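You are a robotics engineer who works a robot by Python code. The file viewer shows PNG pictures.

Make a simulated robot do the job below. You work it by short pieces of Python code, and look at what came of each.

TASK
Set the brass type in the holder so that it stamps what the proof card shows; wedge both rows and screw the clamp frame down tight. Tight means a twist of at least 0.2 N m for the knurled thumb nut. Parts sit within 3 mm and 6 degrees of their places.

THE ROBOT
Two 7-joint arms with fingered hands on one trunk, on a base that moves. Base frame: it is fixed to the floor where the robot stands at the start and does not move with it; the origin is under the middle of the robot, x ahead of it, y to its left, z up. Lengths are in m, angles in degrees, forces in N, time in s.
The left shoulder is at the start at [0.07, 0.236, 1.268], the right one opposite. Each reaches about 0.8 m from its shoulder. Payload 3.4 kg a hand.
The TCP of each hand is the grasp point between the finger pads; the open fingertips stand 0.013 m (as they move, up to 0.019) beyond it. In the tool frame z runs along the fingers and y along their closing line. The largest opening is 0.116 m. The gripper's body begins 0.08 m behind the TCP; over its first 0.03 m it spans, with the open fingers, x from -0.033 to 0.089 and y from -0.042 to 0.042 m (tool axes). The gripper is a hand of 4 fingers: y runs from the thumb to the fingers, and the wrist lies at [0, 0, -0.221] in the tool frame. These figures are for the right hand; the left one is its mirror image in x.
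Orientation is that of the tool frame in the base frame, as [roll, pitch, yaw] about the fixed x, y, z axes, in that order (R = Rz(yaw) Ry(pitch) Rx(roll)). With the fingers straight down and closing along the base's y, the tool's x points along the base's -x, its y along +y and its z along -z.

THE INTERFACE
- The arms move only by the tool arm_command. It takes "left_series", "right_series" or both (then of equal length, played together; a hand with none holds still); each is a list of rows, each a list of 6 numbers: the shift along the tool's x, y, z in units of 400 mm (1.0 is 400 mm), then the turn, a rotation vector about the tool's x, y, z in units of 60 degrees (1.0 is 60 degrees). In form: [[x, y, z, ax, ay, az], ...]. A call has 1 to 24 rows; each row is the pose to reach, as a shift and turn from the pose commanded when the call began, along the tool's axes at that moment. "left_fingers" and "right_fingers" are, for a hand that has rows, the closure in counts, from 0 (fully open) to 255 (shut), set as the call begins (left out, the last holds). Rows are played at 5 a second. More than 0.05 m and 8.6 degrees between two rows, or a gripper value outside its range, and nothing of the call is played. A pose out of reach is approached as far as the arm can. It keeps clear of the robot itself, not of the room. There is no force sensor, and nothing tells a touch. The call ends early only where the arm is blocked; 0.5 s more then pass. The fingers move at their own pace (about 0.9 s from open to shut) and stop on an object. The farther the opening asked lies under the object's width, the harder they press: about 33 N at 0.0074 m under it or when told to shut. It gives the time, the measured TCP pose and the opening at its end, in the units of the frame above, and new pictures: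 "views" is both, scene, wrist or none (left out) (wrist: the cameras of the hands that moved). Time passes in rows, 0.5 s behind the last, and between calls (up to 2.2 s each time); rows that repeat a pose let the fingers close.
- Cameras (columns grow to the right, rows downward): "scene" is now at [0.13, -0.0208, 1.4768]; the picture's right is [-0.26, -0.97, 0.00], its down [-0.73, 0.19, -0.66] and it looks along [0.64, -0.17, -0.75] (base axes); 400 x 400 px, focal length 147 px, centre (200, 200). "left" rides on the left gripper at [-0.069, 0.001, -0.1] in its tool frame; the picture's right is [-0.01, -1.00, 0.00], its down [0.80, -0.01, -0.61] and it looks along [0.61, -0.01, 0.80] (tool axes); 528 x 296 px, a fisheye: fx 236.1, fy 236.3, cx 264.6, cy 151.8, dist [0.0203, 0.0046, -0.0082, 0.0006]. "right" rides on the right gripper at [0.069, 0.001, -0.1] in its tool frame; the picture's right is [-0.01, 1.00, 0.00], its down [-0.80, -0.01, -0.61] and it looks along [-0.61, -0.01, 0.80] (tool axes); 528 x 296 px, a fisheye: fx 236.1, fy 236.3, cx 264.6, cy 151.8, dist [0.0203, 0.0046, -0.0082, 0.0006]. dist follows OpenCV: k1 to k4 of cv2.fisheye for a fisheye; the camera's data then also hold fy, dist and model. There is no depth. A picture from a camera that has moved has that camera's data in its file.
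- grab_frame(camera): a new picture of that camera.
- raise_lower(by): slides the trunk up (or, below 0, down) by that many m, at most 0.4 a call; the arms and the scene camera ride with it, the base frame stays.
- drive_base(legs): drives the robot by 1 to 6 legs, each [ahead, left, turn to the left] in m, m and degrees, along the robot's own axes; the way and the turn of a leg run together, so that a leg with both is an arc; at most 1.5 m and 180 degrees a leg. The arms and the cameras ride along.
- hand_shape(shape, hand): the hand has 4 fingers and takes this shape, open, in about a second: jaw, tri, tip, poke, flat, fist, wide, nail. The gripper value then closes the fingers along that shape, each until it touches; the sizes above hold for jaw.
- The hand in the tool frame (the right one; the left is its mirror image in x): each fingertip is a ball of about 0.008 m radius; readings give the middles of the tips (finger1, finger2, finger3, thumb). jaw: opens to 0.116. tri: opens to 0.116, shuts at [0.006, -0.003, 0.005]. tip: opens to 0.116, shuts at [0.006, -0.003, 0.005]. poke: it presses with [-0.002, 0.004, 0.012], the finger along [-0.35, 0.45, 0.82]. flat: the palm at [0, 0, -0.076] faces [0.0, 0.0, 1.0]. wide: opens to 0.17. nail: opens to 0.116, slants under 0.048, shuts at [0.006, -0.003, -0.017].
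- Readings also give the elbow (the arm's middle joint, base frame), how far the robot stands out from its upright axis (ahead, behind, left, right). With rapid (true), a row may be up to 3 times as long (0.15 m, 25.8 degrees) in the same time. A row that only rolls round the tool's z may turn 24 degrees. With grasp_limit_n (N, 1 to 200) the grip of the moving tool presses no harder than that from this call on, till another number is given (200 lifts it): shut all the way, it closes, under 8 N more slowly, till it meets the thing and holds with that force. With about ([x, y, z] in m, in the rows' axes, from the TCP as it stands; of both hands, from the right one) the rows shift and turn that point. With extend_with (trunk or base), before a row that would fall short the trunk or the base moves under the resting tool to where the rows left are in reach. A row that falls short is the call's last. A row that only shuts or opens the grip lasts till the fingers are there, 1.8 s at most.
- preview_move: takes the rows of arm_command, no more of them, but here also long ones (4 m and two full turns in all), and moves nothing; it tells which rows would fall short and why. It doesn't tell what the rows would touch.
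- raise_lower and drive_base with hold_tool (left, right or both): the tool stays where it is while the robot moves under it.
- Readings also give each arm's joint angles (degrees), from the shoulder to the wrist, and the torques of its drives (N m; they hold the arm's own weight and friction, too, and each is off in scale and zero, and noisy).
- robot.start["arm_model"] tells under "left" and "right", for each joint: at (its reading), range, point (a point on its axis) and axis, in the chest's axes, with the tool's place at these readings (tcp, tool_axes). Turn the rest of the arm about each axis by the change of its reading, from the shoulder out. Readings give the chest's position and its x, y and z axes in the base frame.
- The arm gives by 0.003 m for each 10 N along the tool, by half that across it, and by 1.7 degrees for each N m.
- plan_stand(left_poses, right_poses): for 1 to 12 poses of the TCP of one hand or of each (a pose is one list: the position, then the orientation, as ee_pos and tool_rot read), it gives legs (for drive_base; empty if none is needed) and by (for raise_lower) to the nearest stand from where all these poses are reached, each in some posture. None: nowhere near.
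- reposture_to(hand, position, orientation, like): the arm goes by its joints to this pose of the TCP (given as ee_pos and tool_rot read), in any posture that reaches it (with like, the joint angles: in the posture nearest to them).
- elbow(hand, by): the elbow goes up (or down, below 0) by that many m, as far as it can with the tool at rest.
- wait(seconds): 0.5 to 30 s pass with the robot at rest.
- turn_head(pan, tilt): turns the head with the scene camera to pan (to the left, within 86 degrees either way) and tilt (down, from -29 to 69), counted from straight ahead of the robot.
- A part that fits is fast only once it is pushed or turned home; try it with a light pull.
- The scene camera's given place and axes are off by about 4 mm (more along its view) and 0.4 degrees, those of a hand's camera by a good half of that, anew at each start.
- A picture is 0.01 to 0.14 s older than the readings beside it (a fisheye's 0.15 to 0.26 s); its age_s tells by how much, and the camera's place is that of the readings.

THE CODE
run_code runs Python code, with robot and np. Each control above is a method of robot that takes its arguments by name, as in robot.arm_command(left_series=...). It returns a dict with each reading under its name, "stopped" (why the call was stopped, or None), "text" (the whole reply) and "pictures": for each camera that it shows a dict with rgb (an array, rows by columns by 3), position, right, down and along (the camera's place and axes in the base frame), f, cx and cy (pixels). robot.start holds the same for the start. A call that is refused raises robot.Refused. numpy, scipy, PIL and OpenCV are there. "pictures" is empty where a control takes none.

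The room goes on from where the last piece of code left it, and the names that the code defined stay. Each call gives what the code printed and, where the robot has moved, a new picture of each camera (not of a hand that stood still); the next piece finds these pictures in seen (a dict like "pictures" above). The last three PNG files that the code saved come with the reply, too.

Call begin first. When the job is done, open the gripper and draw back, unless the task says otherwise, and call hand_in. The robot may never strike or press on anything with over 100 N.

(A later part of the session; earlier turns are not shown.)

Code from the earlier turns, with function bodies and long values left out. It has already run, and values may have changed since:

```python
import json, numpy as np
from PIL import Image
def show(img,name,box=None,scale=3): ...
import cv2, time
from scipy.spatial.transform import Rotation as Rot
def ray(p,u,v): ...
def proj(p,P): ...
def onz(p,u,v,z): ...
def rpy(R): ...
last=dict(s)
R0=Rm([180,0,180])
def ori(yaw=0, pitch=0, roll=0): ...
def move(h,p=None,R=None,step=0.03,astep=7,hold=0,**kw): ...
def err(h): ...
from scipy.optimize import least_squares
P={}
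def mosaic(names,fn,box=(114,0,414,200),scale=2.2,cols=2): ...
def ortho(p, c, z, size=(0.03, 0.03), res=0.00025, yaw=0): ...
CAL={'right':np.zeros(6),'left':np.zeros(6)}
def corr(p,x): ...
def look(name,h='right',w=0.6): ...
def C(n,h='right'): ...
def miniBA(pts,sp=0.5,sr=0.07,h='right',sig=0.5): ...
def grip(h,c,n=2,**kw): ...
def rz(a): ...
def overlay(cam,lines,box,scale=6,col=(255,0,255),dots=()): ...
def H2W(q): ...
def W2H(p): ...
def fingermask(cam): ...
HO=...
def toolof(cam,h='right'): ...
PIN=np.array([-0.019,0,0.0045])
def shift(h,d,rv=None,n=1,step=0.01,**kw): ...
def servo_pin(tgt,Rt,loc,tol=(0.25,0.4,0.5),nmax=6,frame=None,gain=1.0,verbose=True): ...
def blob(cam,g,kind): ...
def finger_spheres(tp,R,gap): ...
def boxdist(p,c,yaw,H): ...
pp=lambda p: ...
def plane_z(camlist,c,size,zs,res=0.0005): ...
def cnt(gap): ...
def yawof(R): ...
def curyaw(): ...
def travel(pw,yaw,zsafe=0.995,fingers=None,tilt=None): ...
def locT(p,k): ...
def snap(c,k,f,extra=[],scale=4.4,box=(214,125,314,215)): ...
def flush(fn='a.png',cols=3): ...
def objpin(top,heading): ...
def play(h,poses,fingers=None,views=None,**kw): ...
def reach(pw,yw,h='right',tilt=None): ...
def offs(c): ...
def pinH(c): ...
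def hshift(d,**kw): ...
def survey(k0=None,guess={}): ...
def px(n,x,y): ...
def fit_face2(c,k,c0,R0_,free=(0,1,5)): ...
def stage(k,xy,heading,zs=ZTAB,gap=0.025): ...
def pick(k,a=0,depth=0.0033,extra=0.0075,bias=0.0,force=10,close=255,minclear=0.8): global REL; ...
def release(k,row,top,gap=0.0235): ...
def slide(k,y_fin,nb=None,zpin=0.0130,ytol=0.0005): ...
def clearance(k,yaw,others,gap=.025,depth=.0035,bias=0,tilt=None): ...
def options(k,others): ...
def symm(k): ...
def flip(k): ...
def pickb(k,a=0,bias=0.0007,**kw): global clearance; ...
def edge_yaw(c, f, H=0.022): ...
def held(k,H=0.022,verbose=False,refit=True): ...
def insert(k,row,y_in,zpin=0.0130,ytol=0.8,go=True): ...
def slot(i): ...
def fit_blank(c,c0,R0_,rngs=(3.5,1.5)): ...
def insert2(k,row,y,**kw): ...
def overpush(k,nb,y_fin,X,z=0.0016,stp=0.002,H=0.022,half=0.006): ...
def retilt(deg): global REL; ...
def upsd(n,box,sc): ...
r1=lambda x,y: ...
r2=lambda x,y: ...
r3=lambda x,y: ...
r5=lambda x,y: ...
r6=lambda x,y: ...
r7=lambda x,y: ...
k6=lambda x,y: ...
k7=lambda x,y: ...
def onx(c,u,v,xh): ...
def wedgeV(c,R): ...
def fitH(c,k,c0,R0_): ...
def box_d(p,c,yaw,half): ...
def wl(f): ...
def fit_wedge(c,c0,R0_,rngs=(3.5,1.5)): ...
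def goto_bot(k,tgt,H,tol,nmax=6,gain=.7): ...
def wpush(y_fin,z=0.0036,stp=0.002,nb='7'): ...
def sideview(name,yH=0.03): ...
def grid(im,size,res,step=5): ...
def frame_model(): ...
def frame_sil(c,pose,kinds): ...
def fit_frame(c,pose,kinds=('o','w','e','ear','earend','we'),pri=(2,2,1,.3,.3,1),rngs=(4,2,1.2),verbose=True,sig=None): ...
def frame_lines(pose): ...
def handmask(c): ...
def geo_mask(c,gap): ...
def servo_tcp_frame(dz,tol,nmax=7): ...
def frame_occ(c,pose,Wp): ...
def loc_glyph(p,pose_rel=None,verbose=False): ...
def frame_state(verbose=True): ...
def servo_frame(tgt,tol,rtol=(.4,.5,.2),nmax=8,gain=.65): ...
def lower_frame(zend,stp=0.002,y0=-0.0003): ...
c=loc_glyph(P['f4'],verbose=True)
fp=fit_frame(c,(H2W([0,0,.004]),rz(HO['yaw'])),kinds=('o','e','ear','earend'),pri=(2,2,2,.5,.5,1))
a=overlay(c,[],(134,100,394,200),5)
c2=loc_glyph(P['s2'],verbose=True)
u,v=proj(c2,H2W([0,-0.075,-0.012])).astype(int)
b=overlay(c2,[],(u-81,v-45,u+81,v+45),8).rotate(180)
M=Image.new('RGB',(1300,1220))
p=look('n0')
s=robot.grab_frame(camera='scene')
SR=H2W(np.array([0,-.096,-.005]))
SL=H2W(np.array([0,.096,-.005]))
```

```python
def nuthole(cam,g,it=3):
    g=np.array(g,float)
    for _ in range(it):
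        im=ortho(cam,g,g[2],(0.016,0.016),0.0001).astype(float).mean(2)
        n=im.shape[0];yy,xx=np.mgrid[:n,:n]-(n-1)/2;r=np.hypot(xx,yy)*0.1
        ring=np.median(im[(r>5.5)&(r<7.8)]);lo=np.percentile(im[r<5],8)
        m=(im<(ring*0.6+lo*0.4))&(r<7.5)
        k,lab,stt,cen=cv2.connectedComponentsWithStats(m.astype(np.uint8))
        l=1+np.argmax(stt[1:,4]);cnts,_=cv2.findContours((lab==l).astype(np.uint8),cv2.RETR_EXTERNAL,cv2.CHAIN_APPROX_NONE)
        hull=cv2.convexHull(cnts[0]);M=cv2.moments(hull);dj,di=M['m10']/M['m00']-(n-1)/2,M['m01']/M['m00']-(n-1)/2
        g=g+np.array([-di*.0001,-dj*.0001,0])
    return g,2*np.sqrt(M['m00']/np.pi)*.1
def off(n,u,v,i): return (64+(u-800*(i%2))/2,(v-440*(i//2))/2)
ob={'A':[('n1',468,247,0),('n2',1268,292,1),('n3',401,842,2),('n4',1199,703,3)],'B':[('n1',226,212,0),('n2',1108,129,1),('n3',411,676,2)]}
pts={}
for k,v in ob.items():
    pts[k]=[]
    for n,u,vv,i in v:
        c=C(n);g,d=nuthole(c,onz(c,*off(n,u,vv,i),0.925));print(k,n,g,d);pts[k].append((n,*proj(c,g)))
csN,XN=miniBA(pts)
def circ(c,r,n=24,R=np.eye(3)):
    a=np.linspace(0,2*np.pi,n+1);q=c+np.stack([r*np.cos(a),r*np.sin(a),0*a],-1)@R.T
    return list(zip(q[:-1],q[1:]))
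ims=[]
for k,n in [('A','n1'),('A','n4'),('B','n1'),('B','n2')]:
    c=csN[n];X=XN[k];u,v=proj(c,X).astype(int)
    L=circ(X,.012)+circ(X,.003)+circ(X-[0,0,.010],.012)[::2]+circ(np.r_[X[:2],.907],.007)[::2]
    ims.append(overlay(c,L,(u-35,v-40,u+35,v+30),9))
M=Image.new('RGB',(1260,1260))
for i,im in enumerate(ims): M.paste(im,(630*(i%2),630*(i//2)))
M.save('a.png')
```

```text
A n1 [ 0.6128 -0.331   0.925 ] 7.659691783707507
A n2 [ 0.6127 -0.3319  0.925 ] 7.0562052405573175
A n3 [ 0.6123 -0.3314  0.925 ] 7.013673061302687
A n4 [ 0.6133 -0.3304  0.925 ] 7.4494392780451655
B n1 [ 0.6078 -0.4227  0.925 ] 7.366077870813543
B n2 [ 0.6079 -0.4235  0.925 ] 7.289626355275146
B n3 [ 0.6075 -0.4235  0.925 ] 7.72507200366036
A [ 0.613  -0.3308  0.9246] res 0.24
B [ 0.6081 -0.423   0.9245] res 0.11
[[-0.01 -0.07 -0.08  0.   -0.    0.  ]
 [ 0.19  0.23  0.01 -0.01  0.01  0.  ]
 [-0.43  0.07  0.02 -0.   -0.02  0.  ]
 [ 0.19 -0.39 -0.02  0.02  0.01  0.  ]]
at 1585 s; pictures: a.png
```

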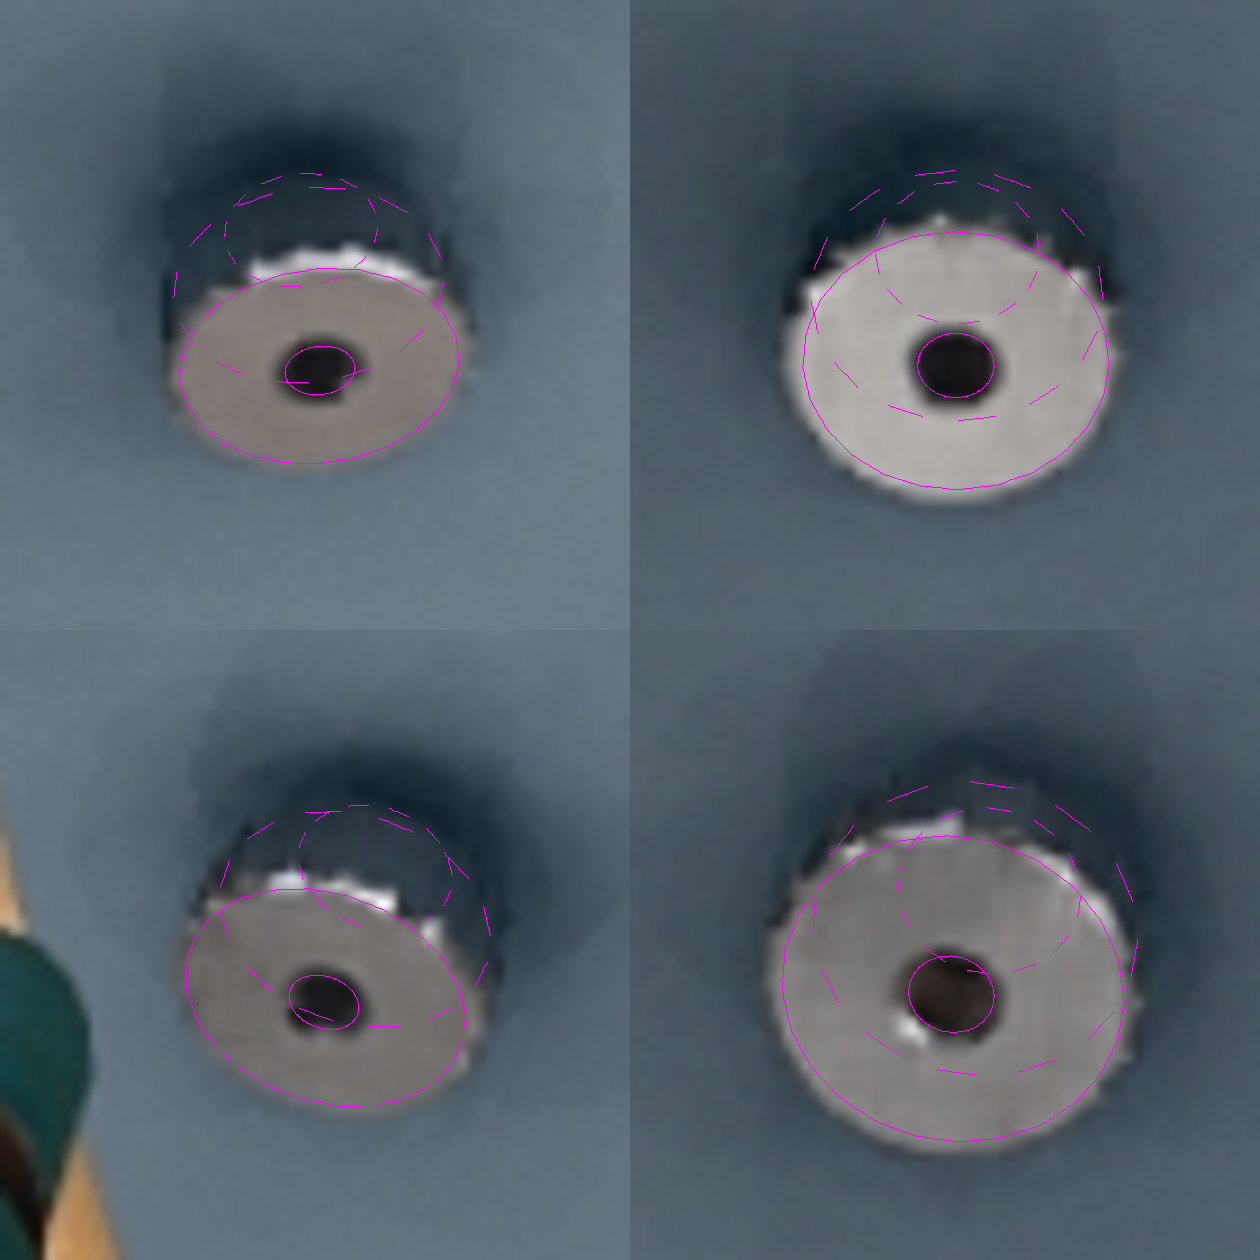

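```python
def Hm(x,y,z): return H2W(np.array([x,y,z])/1000.)
travel(Hm(0,-96,35),90,zsafe=0.975,tilt=0);look('s1')
travel(Hm(0,-90,35),30,zsafe=0.96,tilt=-10);look('s2')
travel(Hm(0,-90,35),150,zsafe=0.96,tilt=-10);look('s3')
travel(Hm(0,90,35),210,zsafe=0.99,tilt=-10);look('s4')
travel(Hm(0,96,35),270,zsafe=0.96,tilt=0);look('s5')
travel(Hm(0,90,35),310,zsafe=0.96,tilt=-10);look('s6')
csS={n:loc_glyph(P[n],verbose=True) for n in ['s1','s2','s3','s4','s5','s6']}
M=Image.new('RGB',(1620,1080))
for i,(n,c) in enumerate(csS.items()):
    X=Hm(0,-96 if i<3 else 96,-9);u,v=proj(c,X).astype(int)
    M.paste(overlay(c,circ(X,.003)[::2]+circ(X-[0,0,.0103],.003)[::2],(u-22,v-26,u+23,v+19),12),(540*(i%3),540*(i//3)))
M.save('a.png')
mosaic(list(csS),'b.png',box=(64,0,464,296),scale=1.3,cols=3)
```

```text
glyphs ['L', 'E', 'X', 'O', 'T', 'P', '4', '3', '/', '1', '2b', '2a', '8', '7', 'sBR', 'sFR'] max res 0.39 dx [ 0.29  0.46  0.5  -0.06  0.01  0.01]
glyphs ['L', 'E', 'X', 'O', 'T', 'P', '4', '1', 'sBR', 'sFR'] max res 0.31 dx [ 0.19 -0.17 -0.31 -0.01  0.01 -0.03]
glyphs ['L', 'E', 'X', 'O', 'P', '3', '/', 'sBR'] max res 0.19 dx [-0.86  0.18  0.73 -0.02 -0.   -0.03]
glyphs ['3', '/', '2a', '8', '7', 'sBL', 'sFL'] max res 0.23 dx [ 0.5  -1.43 -0.47  0.01  0.02  0.02]
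glyphs ['L', 'E', 'O', 'T', 'P', '4', '3', '/', '1', '2b', '2a', '8', '7', 'sBL', 'sFL', 'sFR'] max res 0.72 dx [-0.17 -0.51 -0.15  0.01 -0.    0.09]
glyphs ['L', 'T', 'P', '4', '3', '/', '1', '2b', '2a', '8', '7', 'sBL', 'sFL'] max res 0.42 dx [ 0.29 -2.15  0.27 -0.   -0.02  0.05]
at 1607 s; pictures: scene, right, a.png, b.png
```

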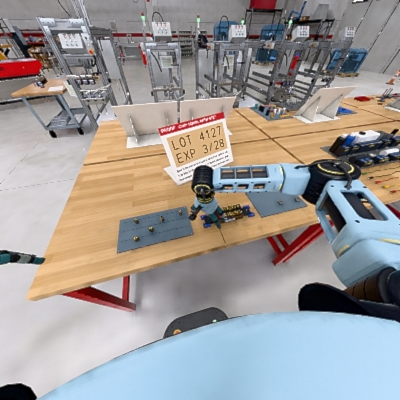

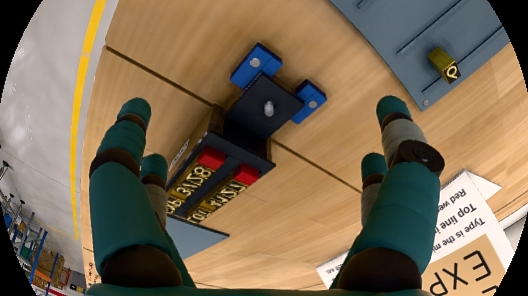

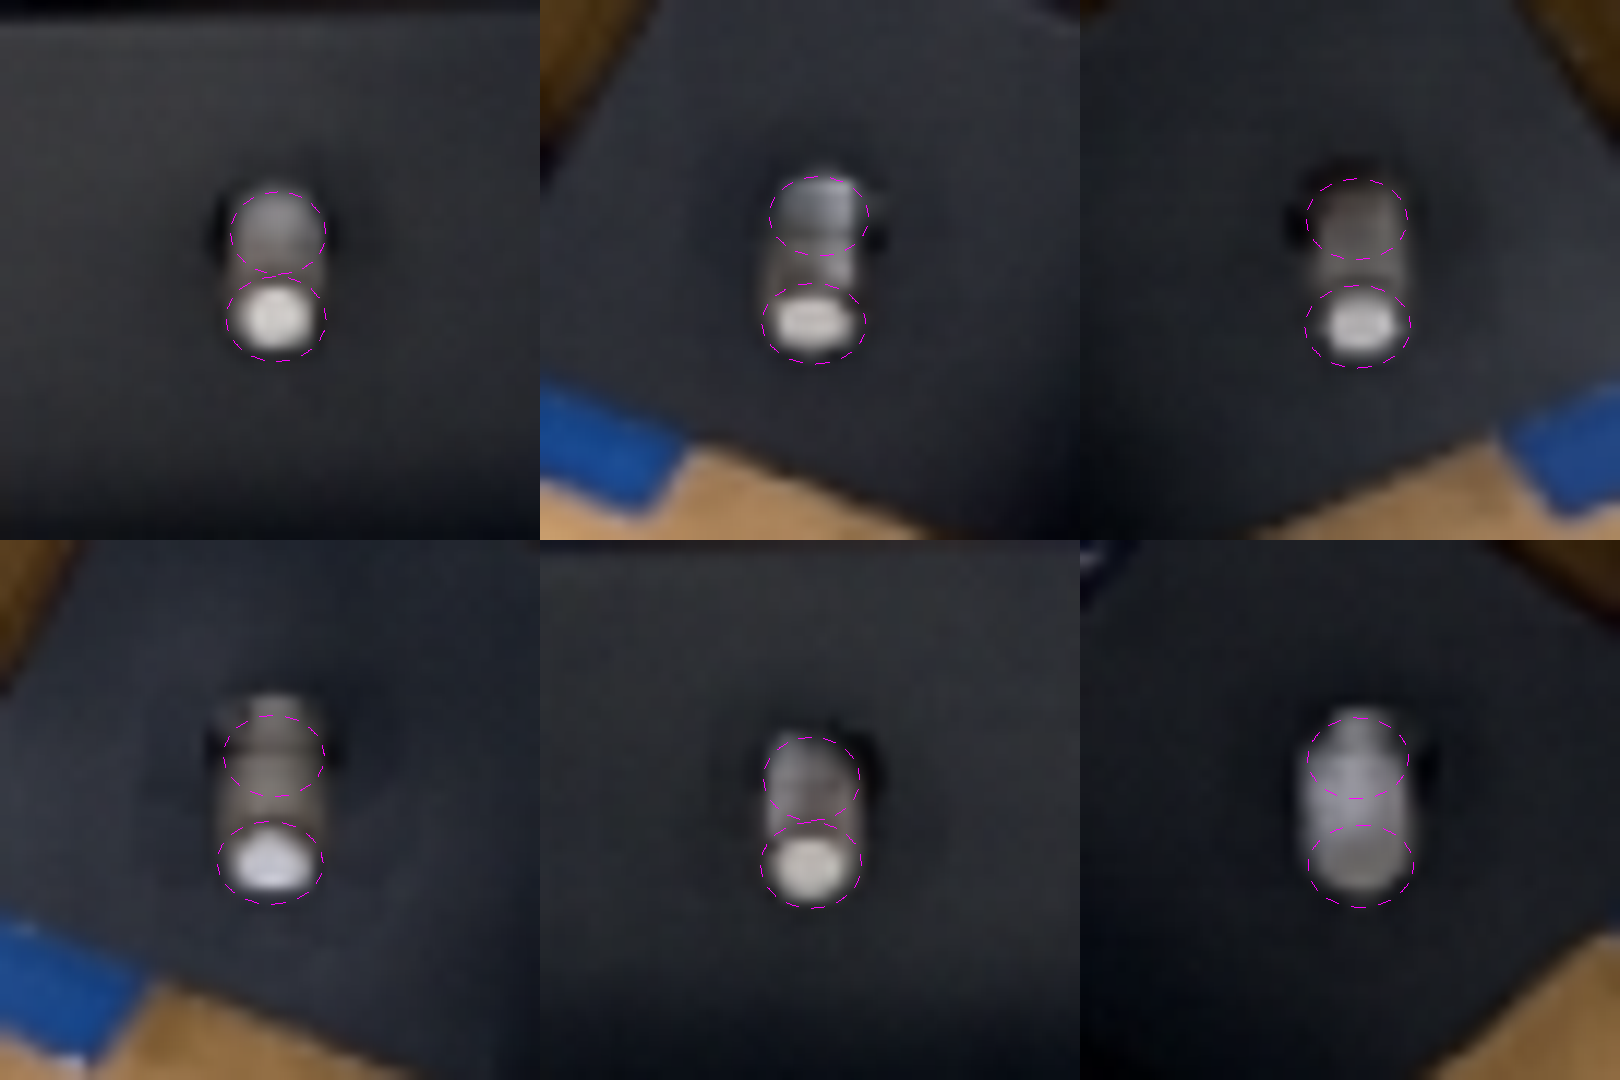

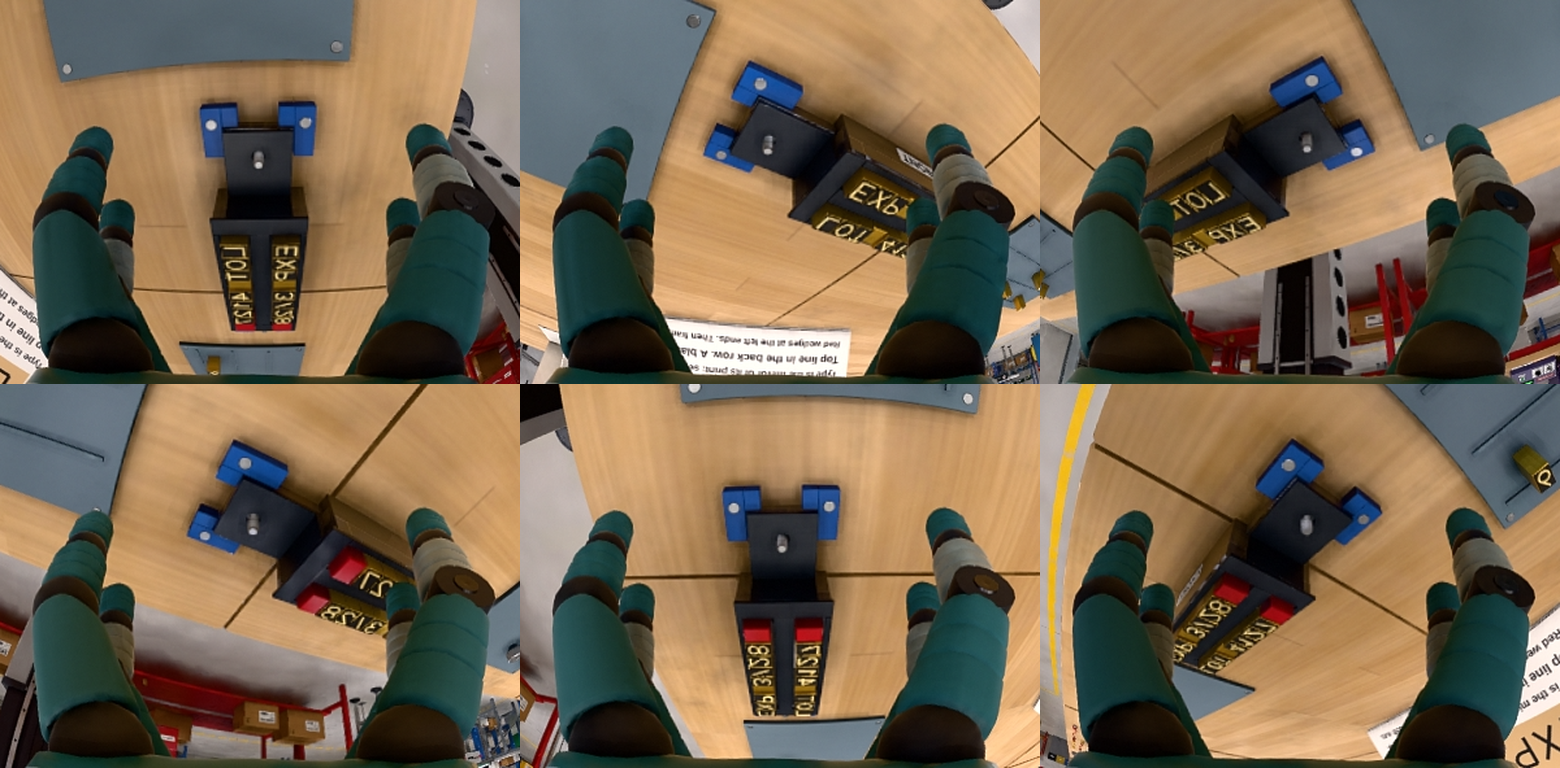

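```python
travel(np.r_[XN['A'][:2],0.945],90,zsafe=0.99,tilt=0,fingers=cnt(0.046));look('n5')
def screwat(c,g):
    g=np.array(g)
    for _ in range(2):
        im=ortho(c,g,g[2],(0.012,0.012),0.0002).astype(float);sig=im[...,0];m=sig>(sig.max()+np.median(sig))/2
        k,lab,stt,cen=cv2.connectedComponentsWithStats(m.astype(np.uint8));l=1+np.argmax(stt[1:,4])
        dj,di=cen[l]-29.5;g=g+np.array([-di*.0002,-dj*.0002,0])
    return g,stt[l,4]
G={'t1':onz(csN['n3'],*off('n3',123,608,2),.908),'t2':onz(csN['n3'],*off('n3',502,586,2),.908),'t3':onz(csN['n4'],*off('n4',1013,869,3),.908),'t4':onz(csN['n4'],*off('n4',1278,870,3),.908)}
print(G)
show(P['n5']['rgb'],'a.png',scale=2.5)
```

```text
{'t1': array([ 0.7263, -0.4507,  0.908 ]), 't2': array([ 0.5739, -0.4524,  0.908 ]), 't3': array([ 0.7238, -0.2081,  0.908 ]), 't4': array([ 0.5718, -0.2116,  0.908 ])}
at 1617 s; pictures: scene, right, a.png
```

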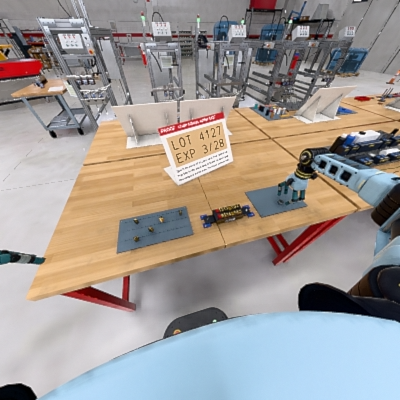

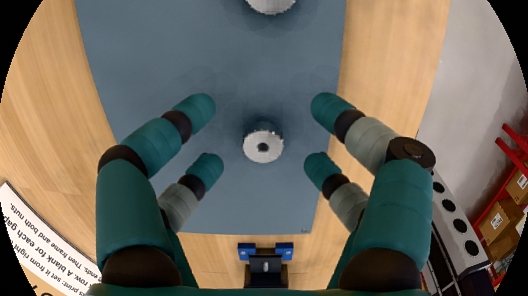

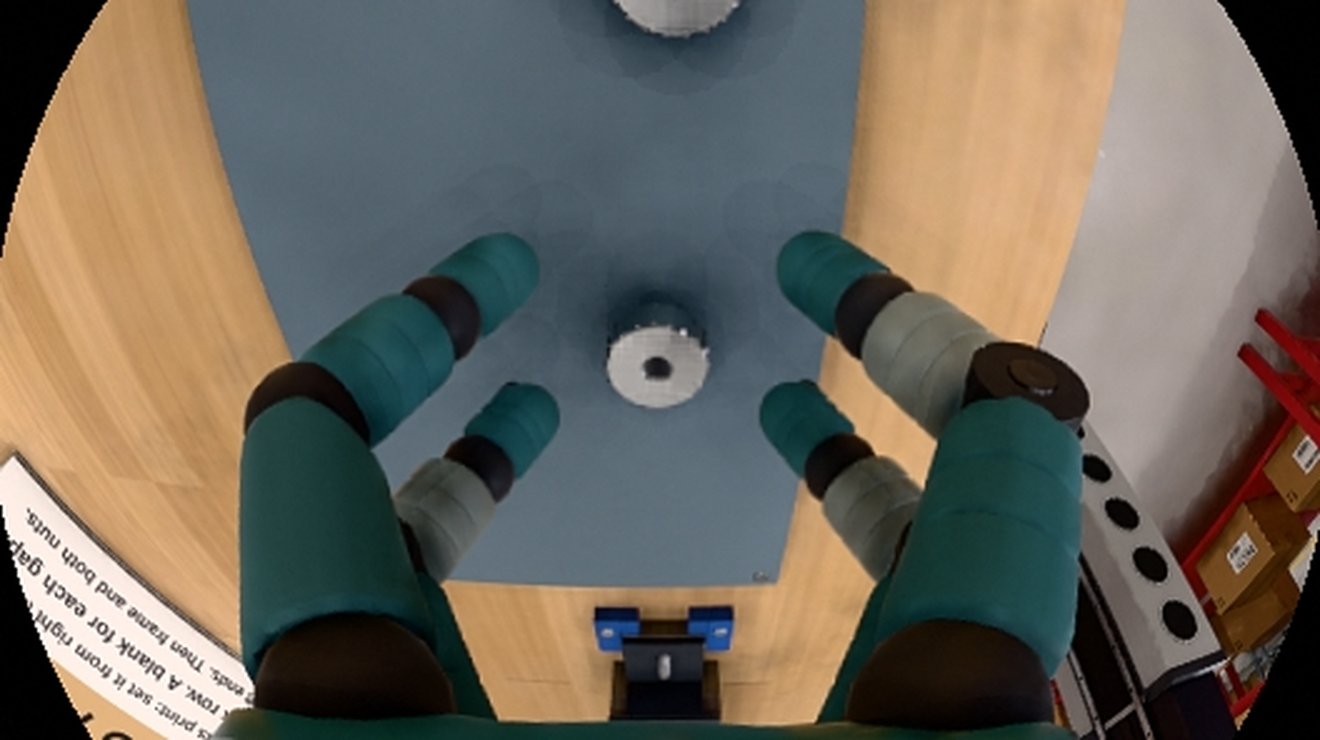

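```python
from scipy.ndimage import map_coordinates,gaussian_filter1d
def ringpts(cam,g,R=np.eye(3),span=95,r0=0.013,w=0.003):
    d=(g-cam['position'])@R;a0=np.arctan2(d[1],d[0])
    if np.hypot(d[0],d[1])<0.03: a0=np.arctan2((cam['down']@R)[1],(cam['down']@R)[0])
    im=cam['rgb'][...,0].astype(float);fm=fingermask(cam);out=[]
    rr=np.arange(r0-w,r0+w,0.0001)
    for a in a0+np.radians(np.arange(-span,span+1,5)):
        e=R@np.array([np.cos(a),np.sin(a),0]);uv=proj(cam,g+rr[:,None]*e)
        if uv[:,1].min()<2 or uv[:,1].max()>290: continue
        if fm[uv[:,1].round().astype(int),uv[:,0].round().astype(int)][15:45].any(): continue
        s=map_coordinates(im,[uv[:,1],uv[:,0]],order=3);gr=-gaussian_filter1d(s,3,order=1);i=np.argmax(gr)
        if 3<i<len(rr)-4 and gr[i]>1.0: out.append(uv[i])
    return np.array(out)
def ringres(cam,g,U,R=np.eye(3)):
    o=[]
    for u,v in U:
        d=ray(cam,u,v);n=R[:,2];q=cam['position']+d*((g-cam['position'])@n)/(d@n);o.append(np.linalg.norm(q-g))
    return np.array(o)
for k,n in [('A','n1'),('A','n2'),('A','n3'),('A','n4'),('B','n1'),('B','n2'),('B','n3'),('B','n4')]:
    U=ringpts(csN[n],XN[k]);r=ringres(csN[n],XN[k],U)*1000
    if len(r): print(k,n,len(r),np.median(r).round(2),r.std().round(2))
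NR=0.013
def loc_nuts(p,keys=('A','B'),verbose=True):
    x=np.zeros(6)
    for it in range(2):
        cam=corr(p,CAL['right']+x);Us={k:ringpts(cam,XN[k]) for k in keys}
        g,dd=nuthole(cam,XN[keys[0]]);uh=proj(cam,g)
        def f(x):
            c=corr(p,CAL['right']+x)
            return np.r_[np.concatenate([(ringres(c,XN[k],U)-NR)/0.0005 for k,U in Us.items()]),(proj(c,XN[keys[0]])-uh)/0.3,x[:3]/0.8,x[3:]/0.07]
        x=least_squares(f,x,loss='soft_l1').x
    if verbose: print('   n',{k:len(U) for k,U in Us.items()},'dx',x.round(2))
    return corr(p,CAL['right']+x)
c=loc_nuts(P['n5']);tp,R=toolof(c);print(tp+R@PIN-XN['A'])
```

```text
A n1 39 12.5 0.34
A n2 32 12.5 0.33
A n3 39 12.6 0.15
A n4 39 12.8 0.33
B n1 35 12.6 0.49
B n2 39 12.8 0.23
B n3 39 12.6 0.17
B n4 13 13.0 0.31
   n {'A': 39, 'B': 19} dx [ 0.17  1.37 -0.49 -0.01  0.    0.  ]
[-0.0008 -0.0005  0.0201]
at 1617 s; pictures: none, as the robot has not moved
```

```python
NR=0.0127
Rt=ori(90,0)
shift('right',[0.0005,0.0003,-0.018])
c,ok=servo_pin(XN['A']-[0,0,0.004],Rt,loc_nuts,tol=(0.4,0.4,0.5));print(ok)
P['nA0']=P['cur'];cA0=c
grip('right',255,n=3,grasp_limit_n=12)
p=look('nA1');c=loc_nuts(p);cA1=c
print(last['right_fingertips'],last['right_joint torques'])
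mosaic(['nA0','nA1'],'a.png',box=(164,60,364,240),scale=4)
```

```text
n {'A': 39, 'B': 19} dx [-0.99  0.62 -0.06 -0.01 -0.01  0.  ]
  e [ 0.53  0.08 -7.34] rv [-0.17  0.2  -0.12]
   n {'A': 39, 'B': 19} dx [-0.16  0.73 -0.07 -0.01  0.01 -0.01]
  e [ 0.27 -0.07  0.12] rv [-0.21  0.11 -0.12]
True
   n {'A': 22, 'B': 19} dx [-0.47  0.63  0.24 -0.01 -0.03  0.03]
[[0.0194, 0.0067, 0.0037], [-0.0188, 0.0183, 0.0041], [-0.0192, -0.0178, 0.0043], [0.019, -0.0035, 0.0037]] [9.44, 2.94, 5.16, -0.9, -0.06, 0.0, -0.03]
at 1624 s; pictures: scene, right, a.png
```

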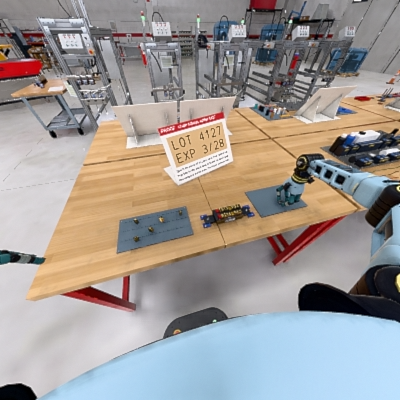

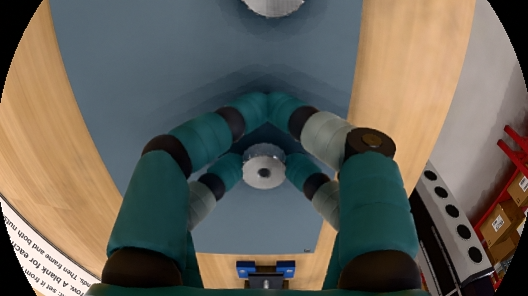

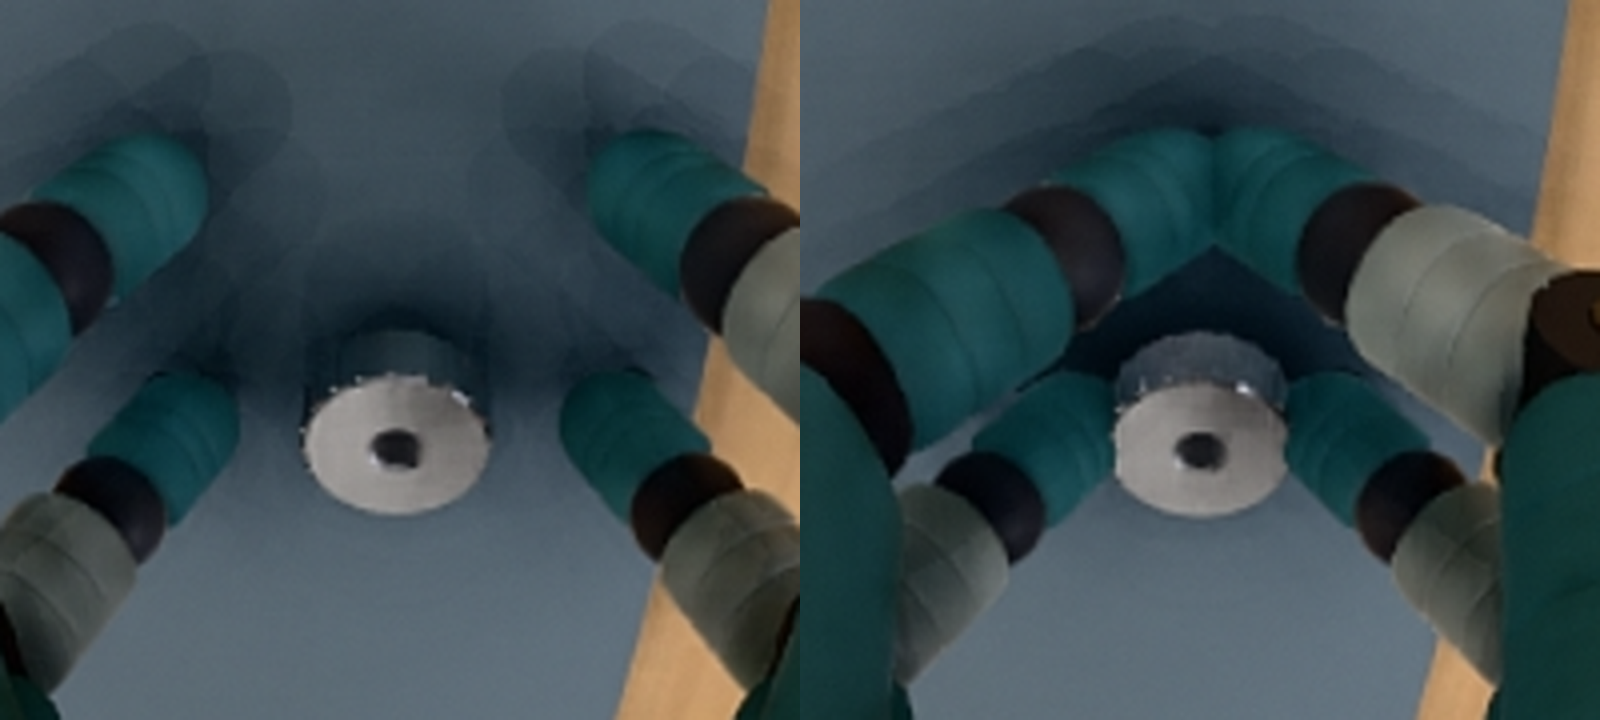

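```python
def relof(c,g):
    tp,R=toolof(c);return (g-tp)@R
g,_=nuthole(cA1,XN['A']);NREL=relof(cA1,g);NAX=np.array([0,0,1.])@toolof(cA1)[1];print(NREL*1000,NAX)
shift('right',[0,0,0.012],step=0.004);shift('right',[0,0,0.03],step=0.01)
look('nA2');c=C('nA2');tp,R=toolof(c)
g,_=nuthole(c,tp+R@NREL);print(relof(c,g)*1000)
def nutlines(c,rel=None,ax=None):
    tp,R=toolof(c);g=tp+R@(NREL if rel is None else rel);a=R@(NAX if ax is None else ax)
    Q=Rot.align_vectors([a],[[0,0,1]])[0].as_matrix()
    return circ(g,NR,R=Q)[::2]+circ(g,.0035,R=Q)[::2]+circ(g-a*.012,.013,R=Q)[::2]+circ(g-a*.018,.007,R=Q)[::2]
M=Image.new('RGB',(1600,800))
for i,c in enumerate([cA1,C('nA2')]): M.paste(overlay(c,nutlines(c),(224,125,304,205),10),(800*i,0))
M.save('a.png')
```

```text
[-18.8122   0.5363  -0.0552] [-0.0035 -0.0021 -1.    ]
[-19.012    0.4273  -0.0545]
at 1626 s; pictures: scene, right, a.png
```

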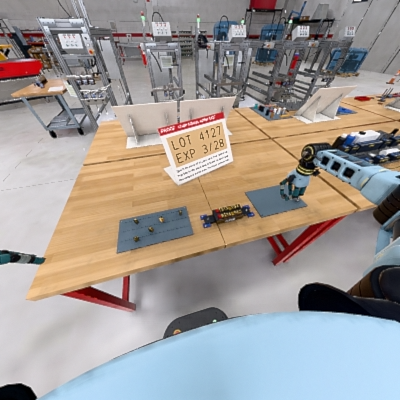

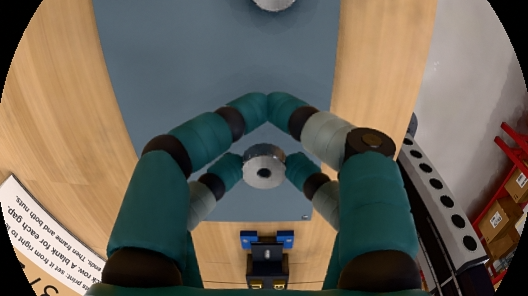

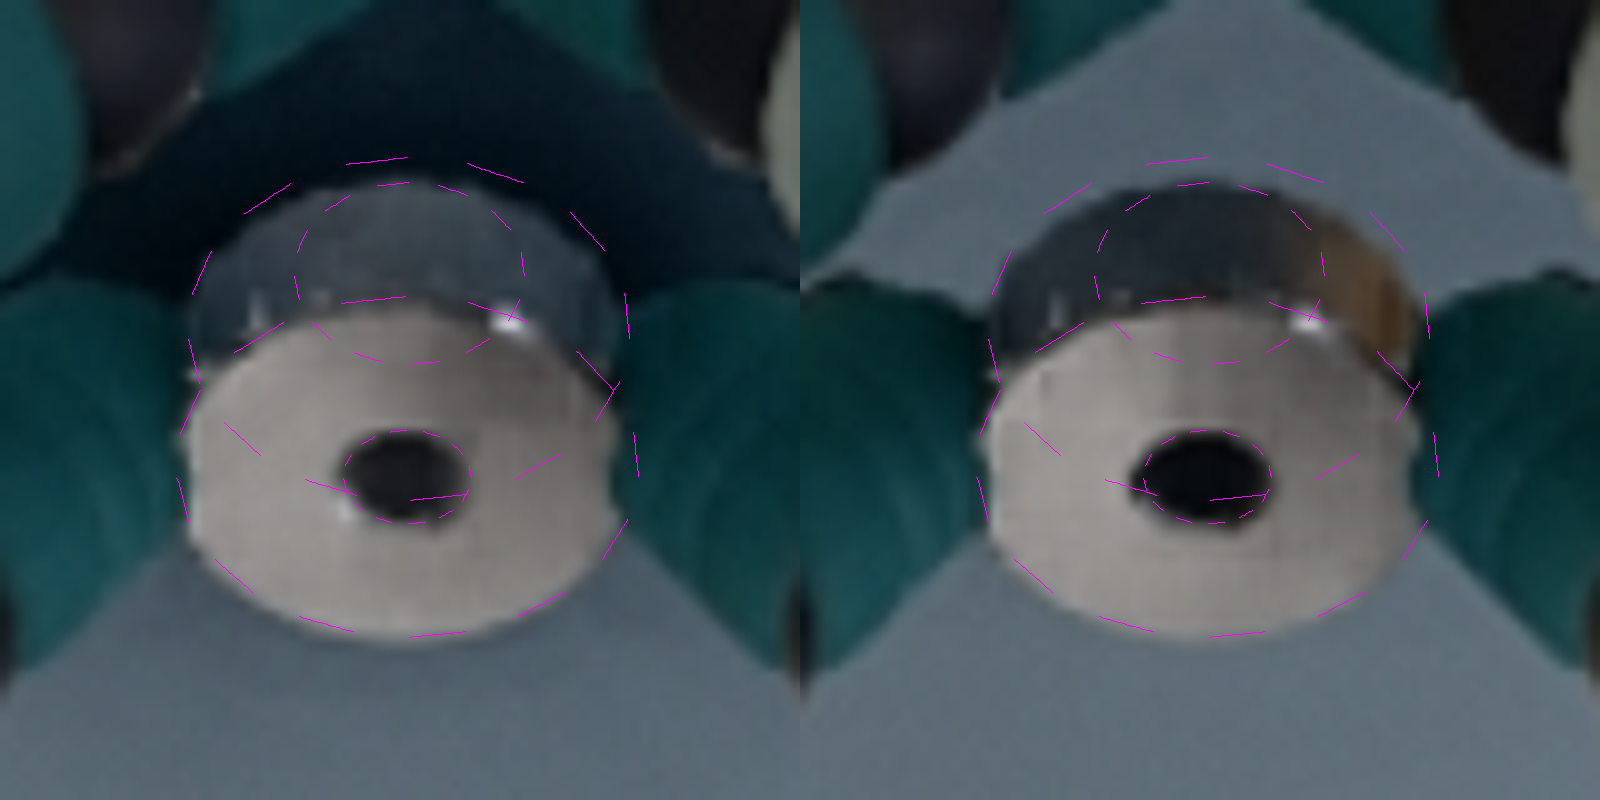

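```python
NREL=np.array([-18.95,0.35,-0.05])/1000
def nut_tgt(sy,ztop,yaw):
    R=ori(yaw,0);return Hm(0,sy,ztop)-R@(NREL-PIN),R
tg,Rt=nut_tgt(-96,22,90)
travel(tg,90,zsafe=0.975,tilt=0)
locv=lambda p:loc_glyph(p,verbose=True)
c,ok=servo_pin(tg,Rt,locv,tol=(0.3,0.3,0.8));P['h1']=P['cur'];ch1=c
tp,R=toolof(c);print(W2H(tp+R@NREL)*1000)
X=Hm(0,-96,-9)
overlay(c,nutlines(c)+circ(X,.002)+circ(X-[0,0,.0103],.003)[::2],(164,70,364,296),5).save('a.png')
```

```text
glyphs ['L', 'E', 'X', 'O', 'T', 'P', '4', '3', '1', '2b', '2a', '7'] max res 0.25 dx [ 0.54 -0.74  0.    0.    0.03 -0.03]
  e [0.58 1.53 1.37] rv [-0.15  0.13 -0.06]
glyphs ['L', 'E', 'X', 'O', 'T', 'P', '3', '1', '2b', '2a', '7', 'sBL'] max res 0.82 dx [-0.33 -0.8   0.19 -0.02  0.01 -0.02]
  e [0.14 0.02 0.06] rv [-0.14  0.13 -0.12]
[ -0.1523 -96.0294  21.9384]
at 1631 s; pictures: scene, right, a.png
```

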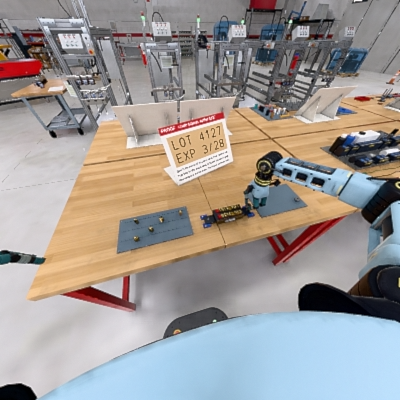

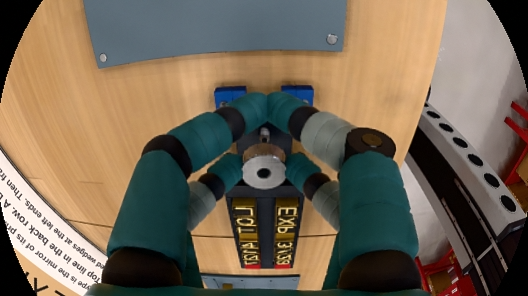

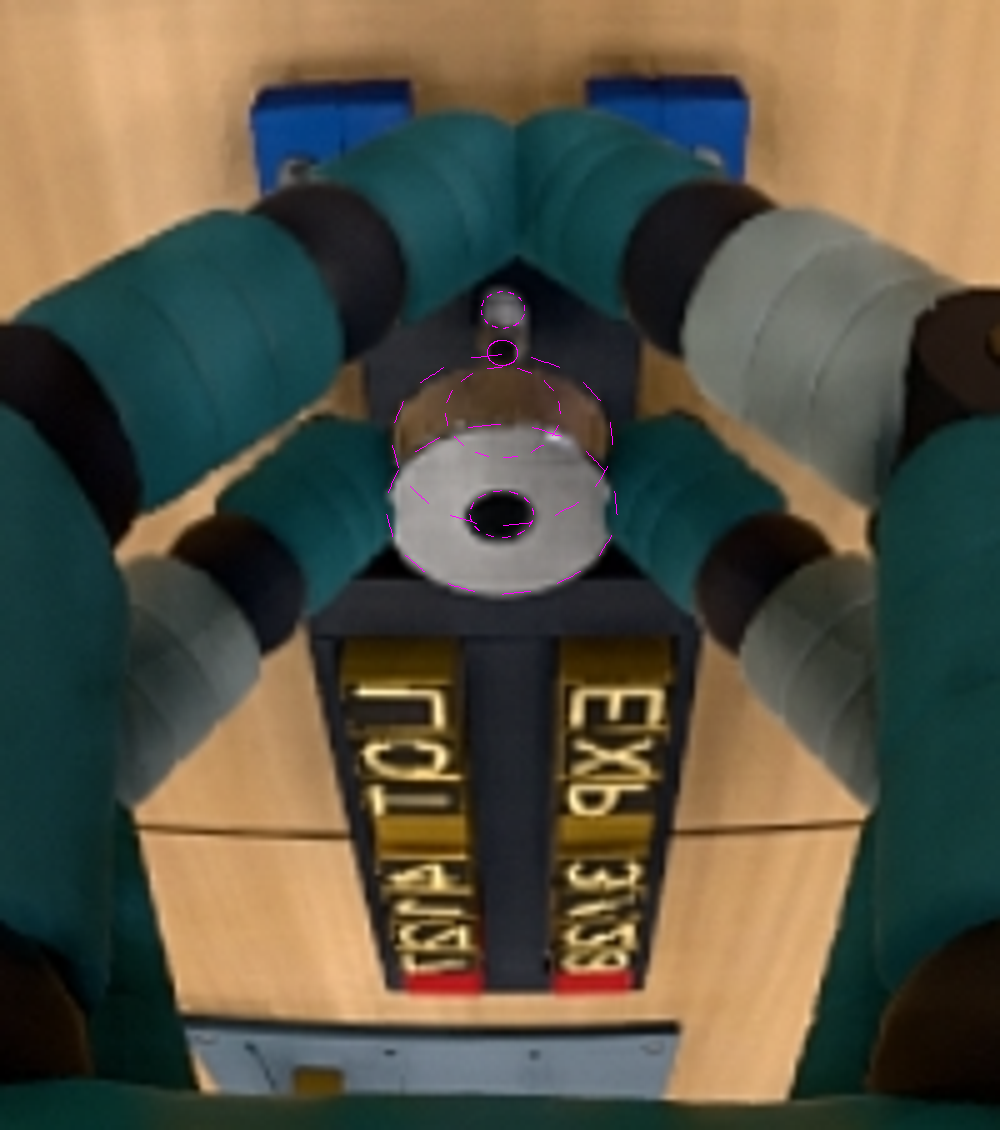

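```python
def nstate(name='cur',pr=True):
    p=look(name);c=loc_glyph(p);tp,R=toolof(c);g0=tp+R@NREL
    g,_=nuthole(c,g0);tq=np.array(last['right_joint torques'])
    s=dict(c=c,pred=W2H(g0)*1000,rel=(relof(c,g)-NREL)*1000,tq=tq,err=err('right'),yaw=curyaw())
    if pr: print('t',last['clock'],'yaw %.0f'%s['yaw'],'nut',s['pred'].round(2),'slip',s['rel'].round(2)[:2],'err',s['err'][0],s['err'][1],'tq',tq,'ng',c.get('ng'))
    return s
tg,Rt=nut_tgt(-96,11,90)
shift('right',[0,0,-0.010],step=0.004)
c,ok=servo_pin(tg,Rt,loc_glyph,tol=(0.3,0.3,0.8))
s=nstate()
for i in range(5):
    d=np.r_[(np.array([0,-96])-s['pred'][:2])*0.5,-1.2]/1000
    hshift(d);s=nstate('d%d'%i)
    if np.abs(s['rel'][:2]).max()>0.8: break
overlay(s['c'],nutlines(s['c']),(164,70,364,296),5).save('a.png')
```

```text
e [ 0.51 -2.13 -2.44] rv [-0.15  0.13 -0.03]
  e [-0.17 -0.12  0.62] rv [-0.15  0.16 -0.07]
t 1634.4 yaw 90 nut [  0.18 -95.9   10.41] slip [-0.26 -0.14] err [-0.4 -0.8 -0. ] [ 0.1 -0.1 -0.1] tq [ 9.73  1.72  6.08  0.05 -0.07  0.02 -0.04] ng 10
t 1635.5 yaw 90 nut [ -0.07 -96.82   9.86] slip [-0.28 -0.14] err [-0.5 -1.2  0.3] [ 0.1 -0.1 -0.1] tq [ 9.91  1.85  6.11  0.08 -0.07 -0.01 -0.03] ng 11
t 1636.5 yaw 90 nut [  0.09 -96.61   9.1 ] slip [-0.3  -0.16] err [-1.4 -0.9  0.4] [ 0.1 -0.1 -0. ] tq [ 9.94  1.74  6.13 -0.07 -0.06  0.01 -0.02] ng 11
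t 1637.6 yaw 90 nut [  0.15 -96.01   7.28] slip [-0.28 -0.25] err [-1.1  0.1  0.4] [ 0.1 -0.1 -0.1] tq [ 9.8   1.85  6.14  0.06 -0.06  0.   -0.03] ng 9
t 1638.8 yaw 90 nut [ -0.83 -96.06   6.41] slip [-0.25 -0.18] err [-1.3  0.   0.8] [ 0.1 -0.1 -0.1] tq [ 9.62  2.06  6.02  0.   -0.03  0.05 -0.03] ng 10
t 1640.0 yaw 90 nut [  0.18 -96.62   5.03] slip [-0.2  -0.29] err [-1.3 -0.4  1.2] [ 0.1 -0.1 -0. ] tq [ 9.94  1.88  6.16  0.03 -0.06  0.   -0.03] ng 10
at 1640 s; pictures: scene, right, a.png
```

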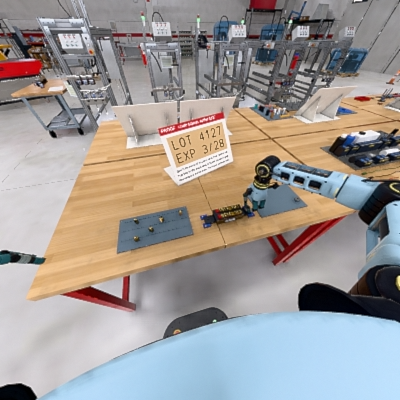

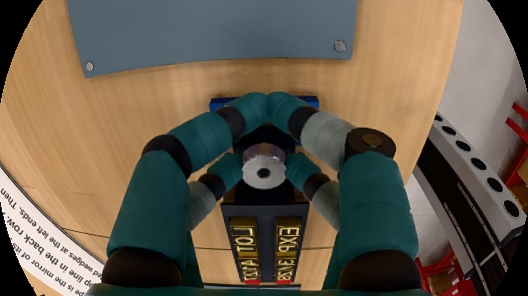

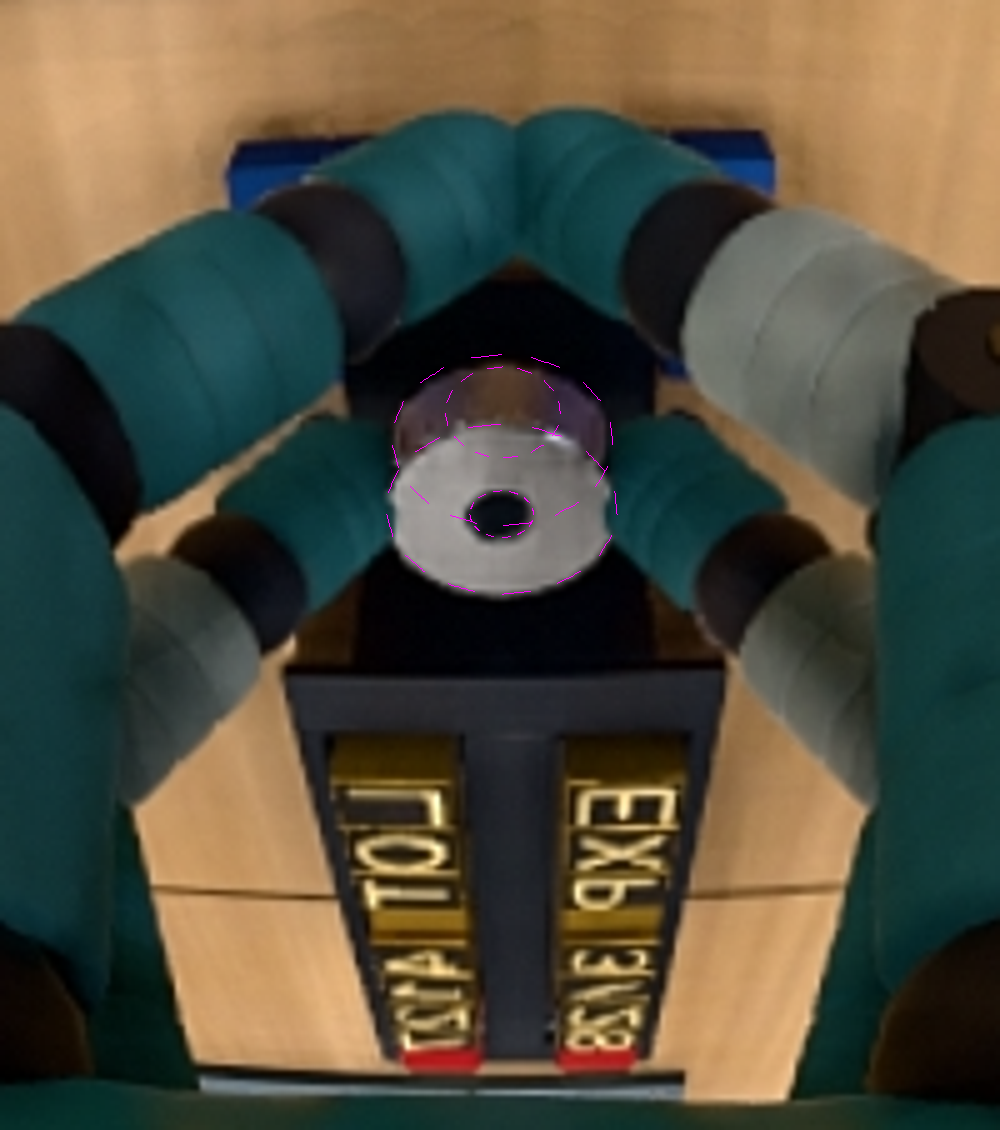

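```python
for i in range(6):
    d=np.r_[(np.array([0,-96])-s['pred'][:2])*0.3,-0.8]/1000
    hshift(d);s=nstate('e%d'%i)
    if np.abs(s['rel'][:2]).max()>0.8 or s['tq'][0]<8.9 or s['pred'][2]<-0.8: break
overlay(s['c'],nutlines(s['c']),(164,70,364,296),5).save('a.png')
```

```text
t 1641.1 yaw 90 nut [  0.13 -96.44   4.17] slip [-0.31 -0.23] err [-2.  -0.1 -0.4] [ 0.1 -0.1 -0. ] tq [ 9.92  1.58  6.14  0.11 -0.04 -0.07 -0.02] ng 10
t 1641.9 yaw 90 nut [ -0.16 -96.52   2.93] slip [-0.16 -0.18] err [-1.2 -1.4  0.3] [ 0.1 -0.1 -0. ] tq [ 9.66  2.13  6.3   0.09 -0.02 -0.12 -0.01] ng 9
t 1643.1 yaw 90 nut [ -0.14 -96.78   2.8 ] slip [-0.33 -0.2 ] err [-1.3 -1.4  0.9] [ 0.1 -0.1 -0. ] tq [ 9.32  1.47  5.81  0.21  0.05 -0.08 -0.02] ng 9
t 1644.1 yaw 90 nut [ -0.18 -96.64   2.66] slip [-0.24 -0.12] err [-1.3 -1.7  1.5] [ 0.1 -0.1 -0. ] tq [ 9.02  1.32  5.57  0.34  0.13 -0.12 -0.02] ng 9
t 1645.0 yaw 90 nut [ -0.25 -96.31   2.06] slip [-0.56 -0.22] err [-1.2 -1.9  2.2] [ 0.2 -0.1 -0.1] tq [ 8.32  0.95  5.14  0.28  0.17 -0.15 -0.03] ng 8
at 1645 s; pictures: scene, a.png
```

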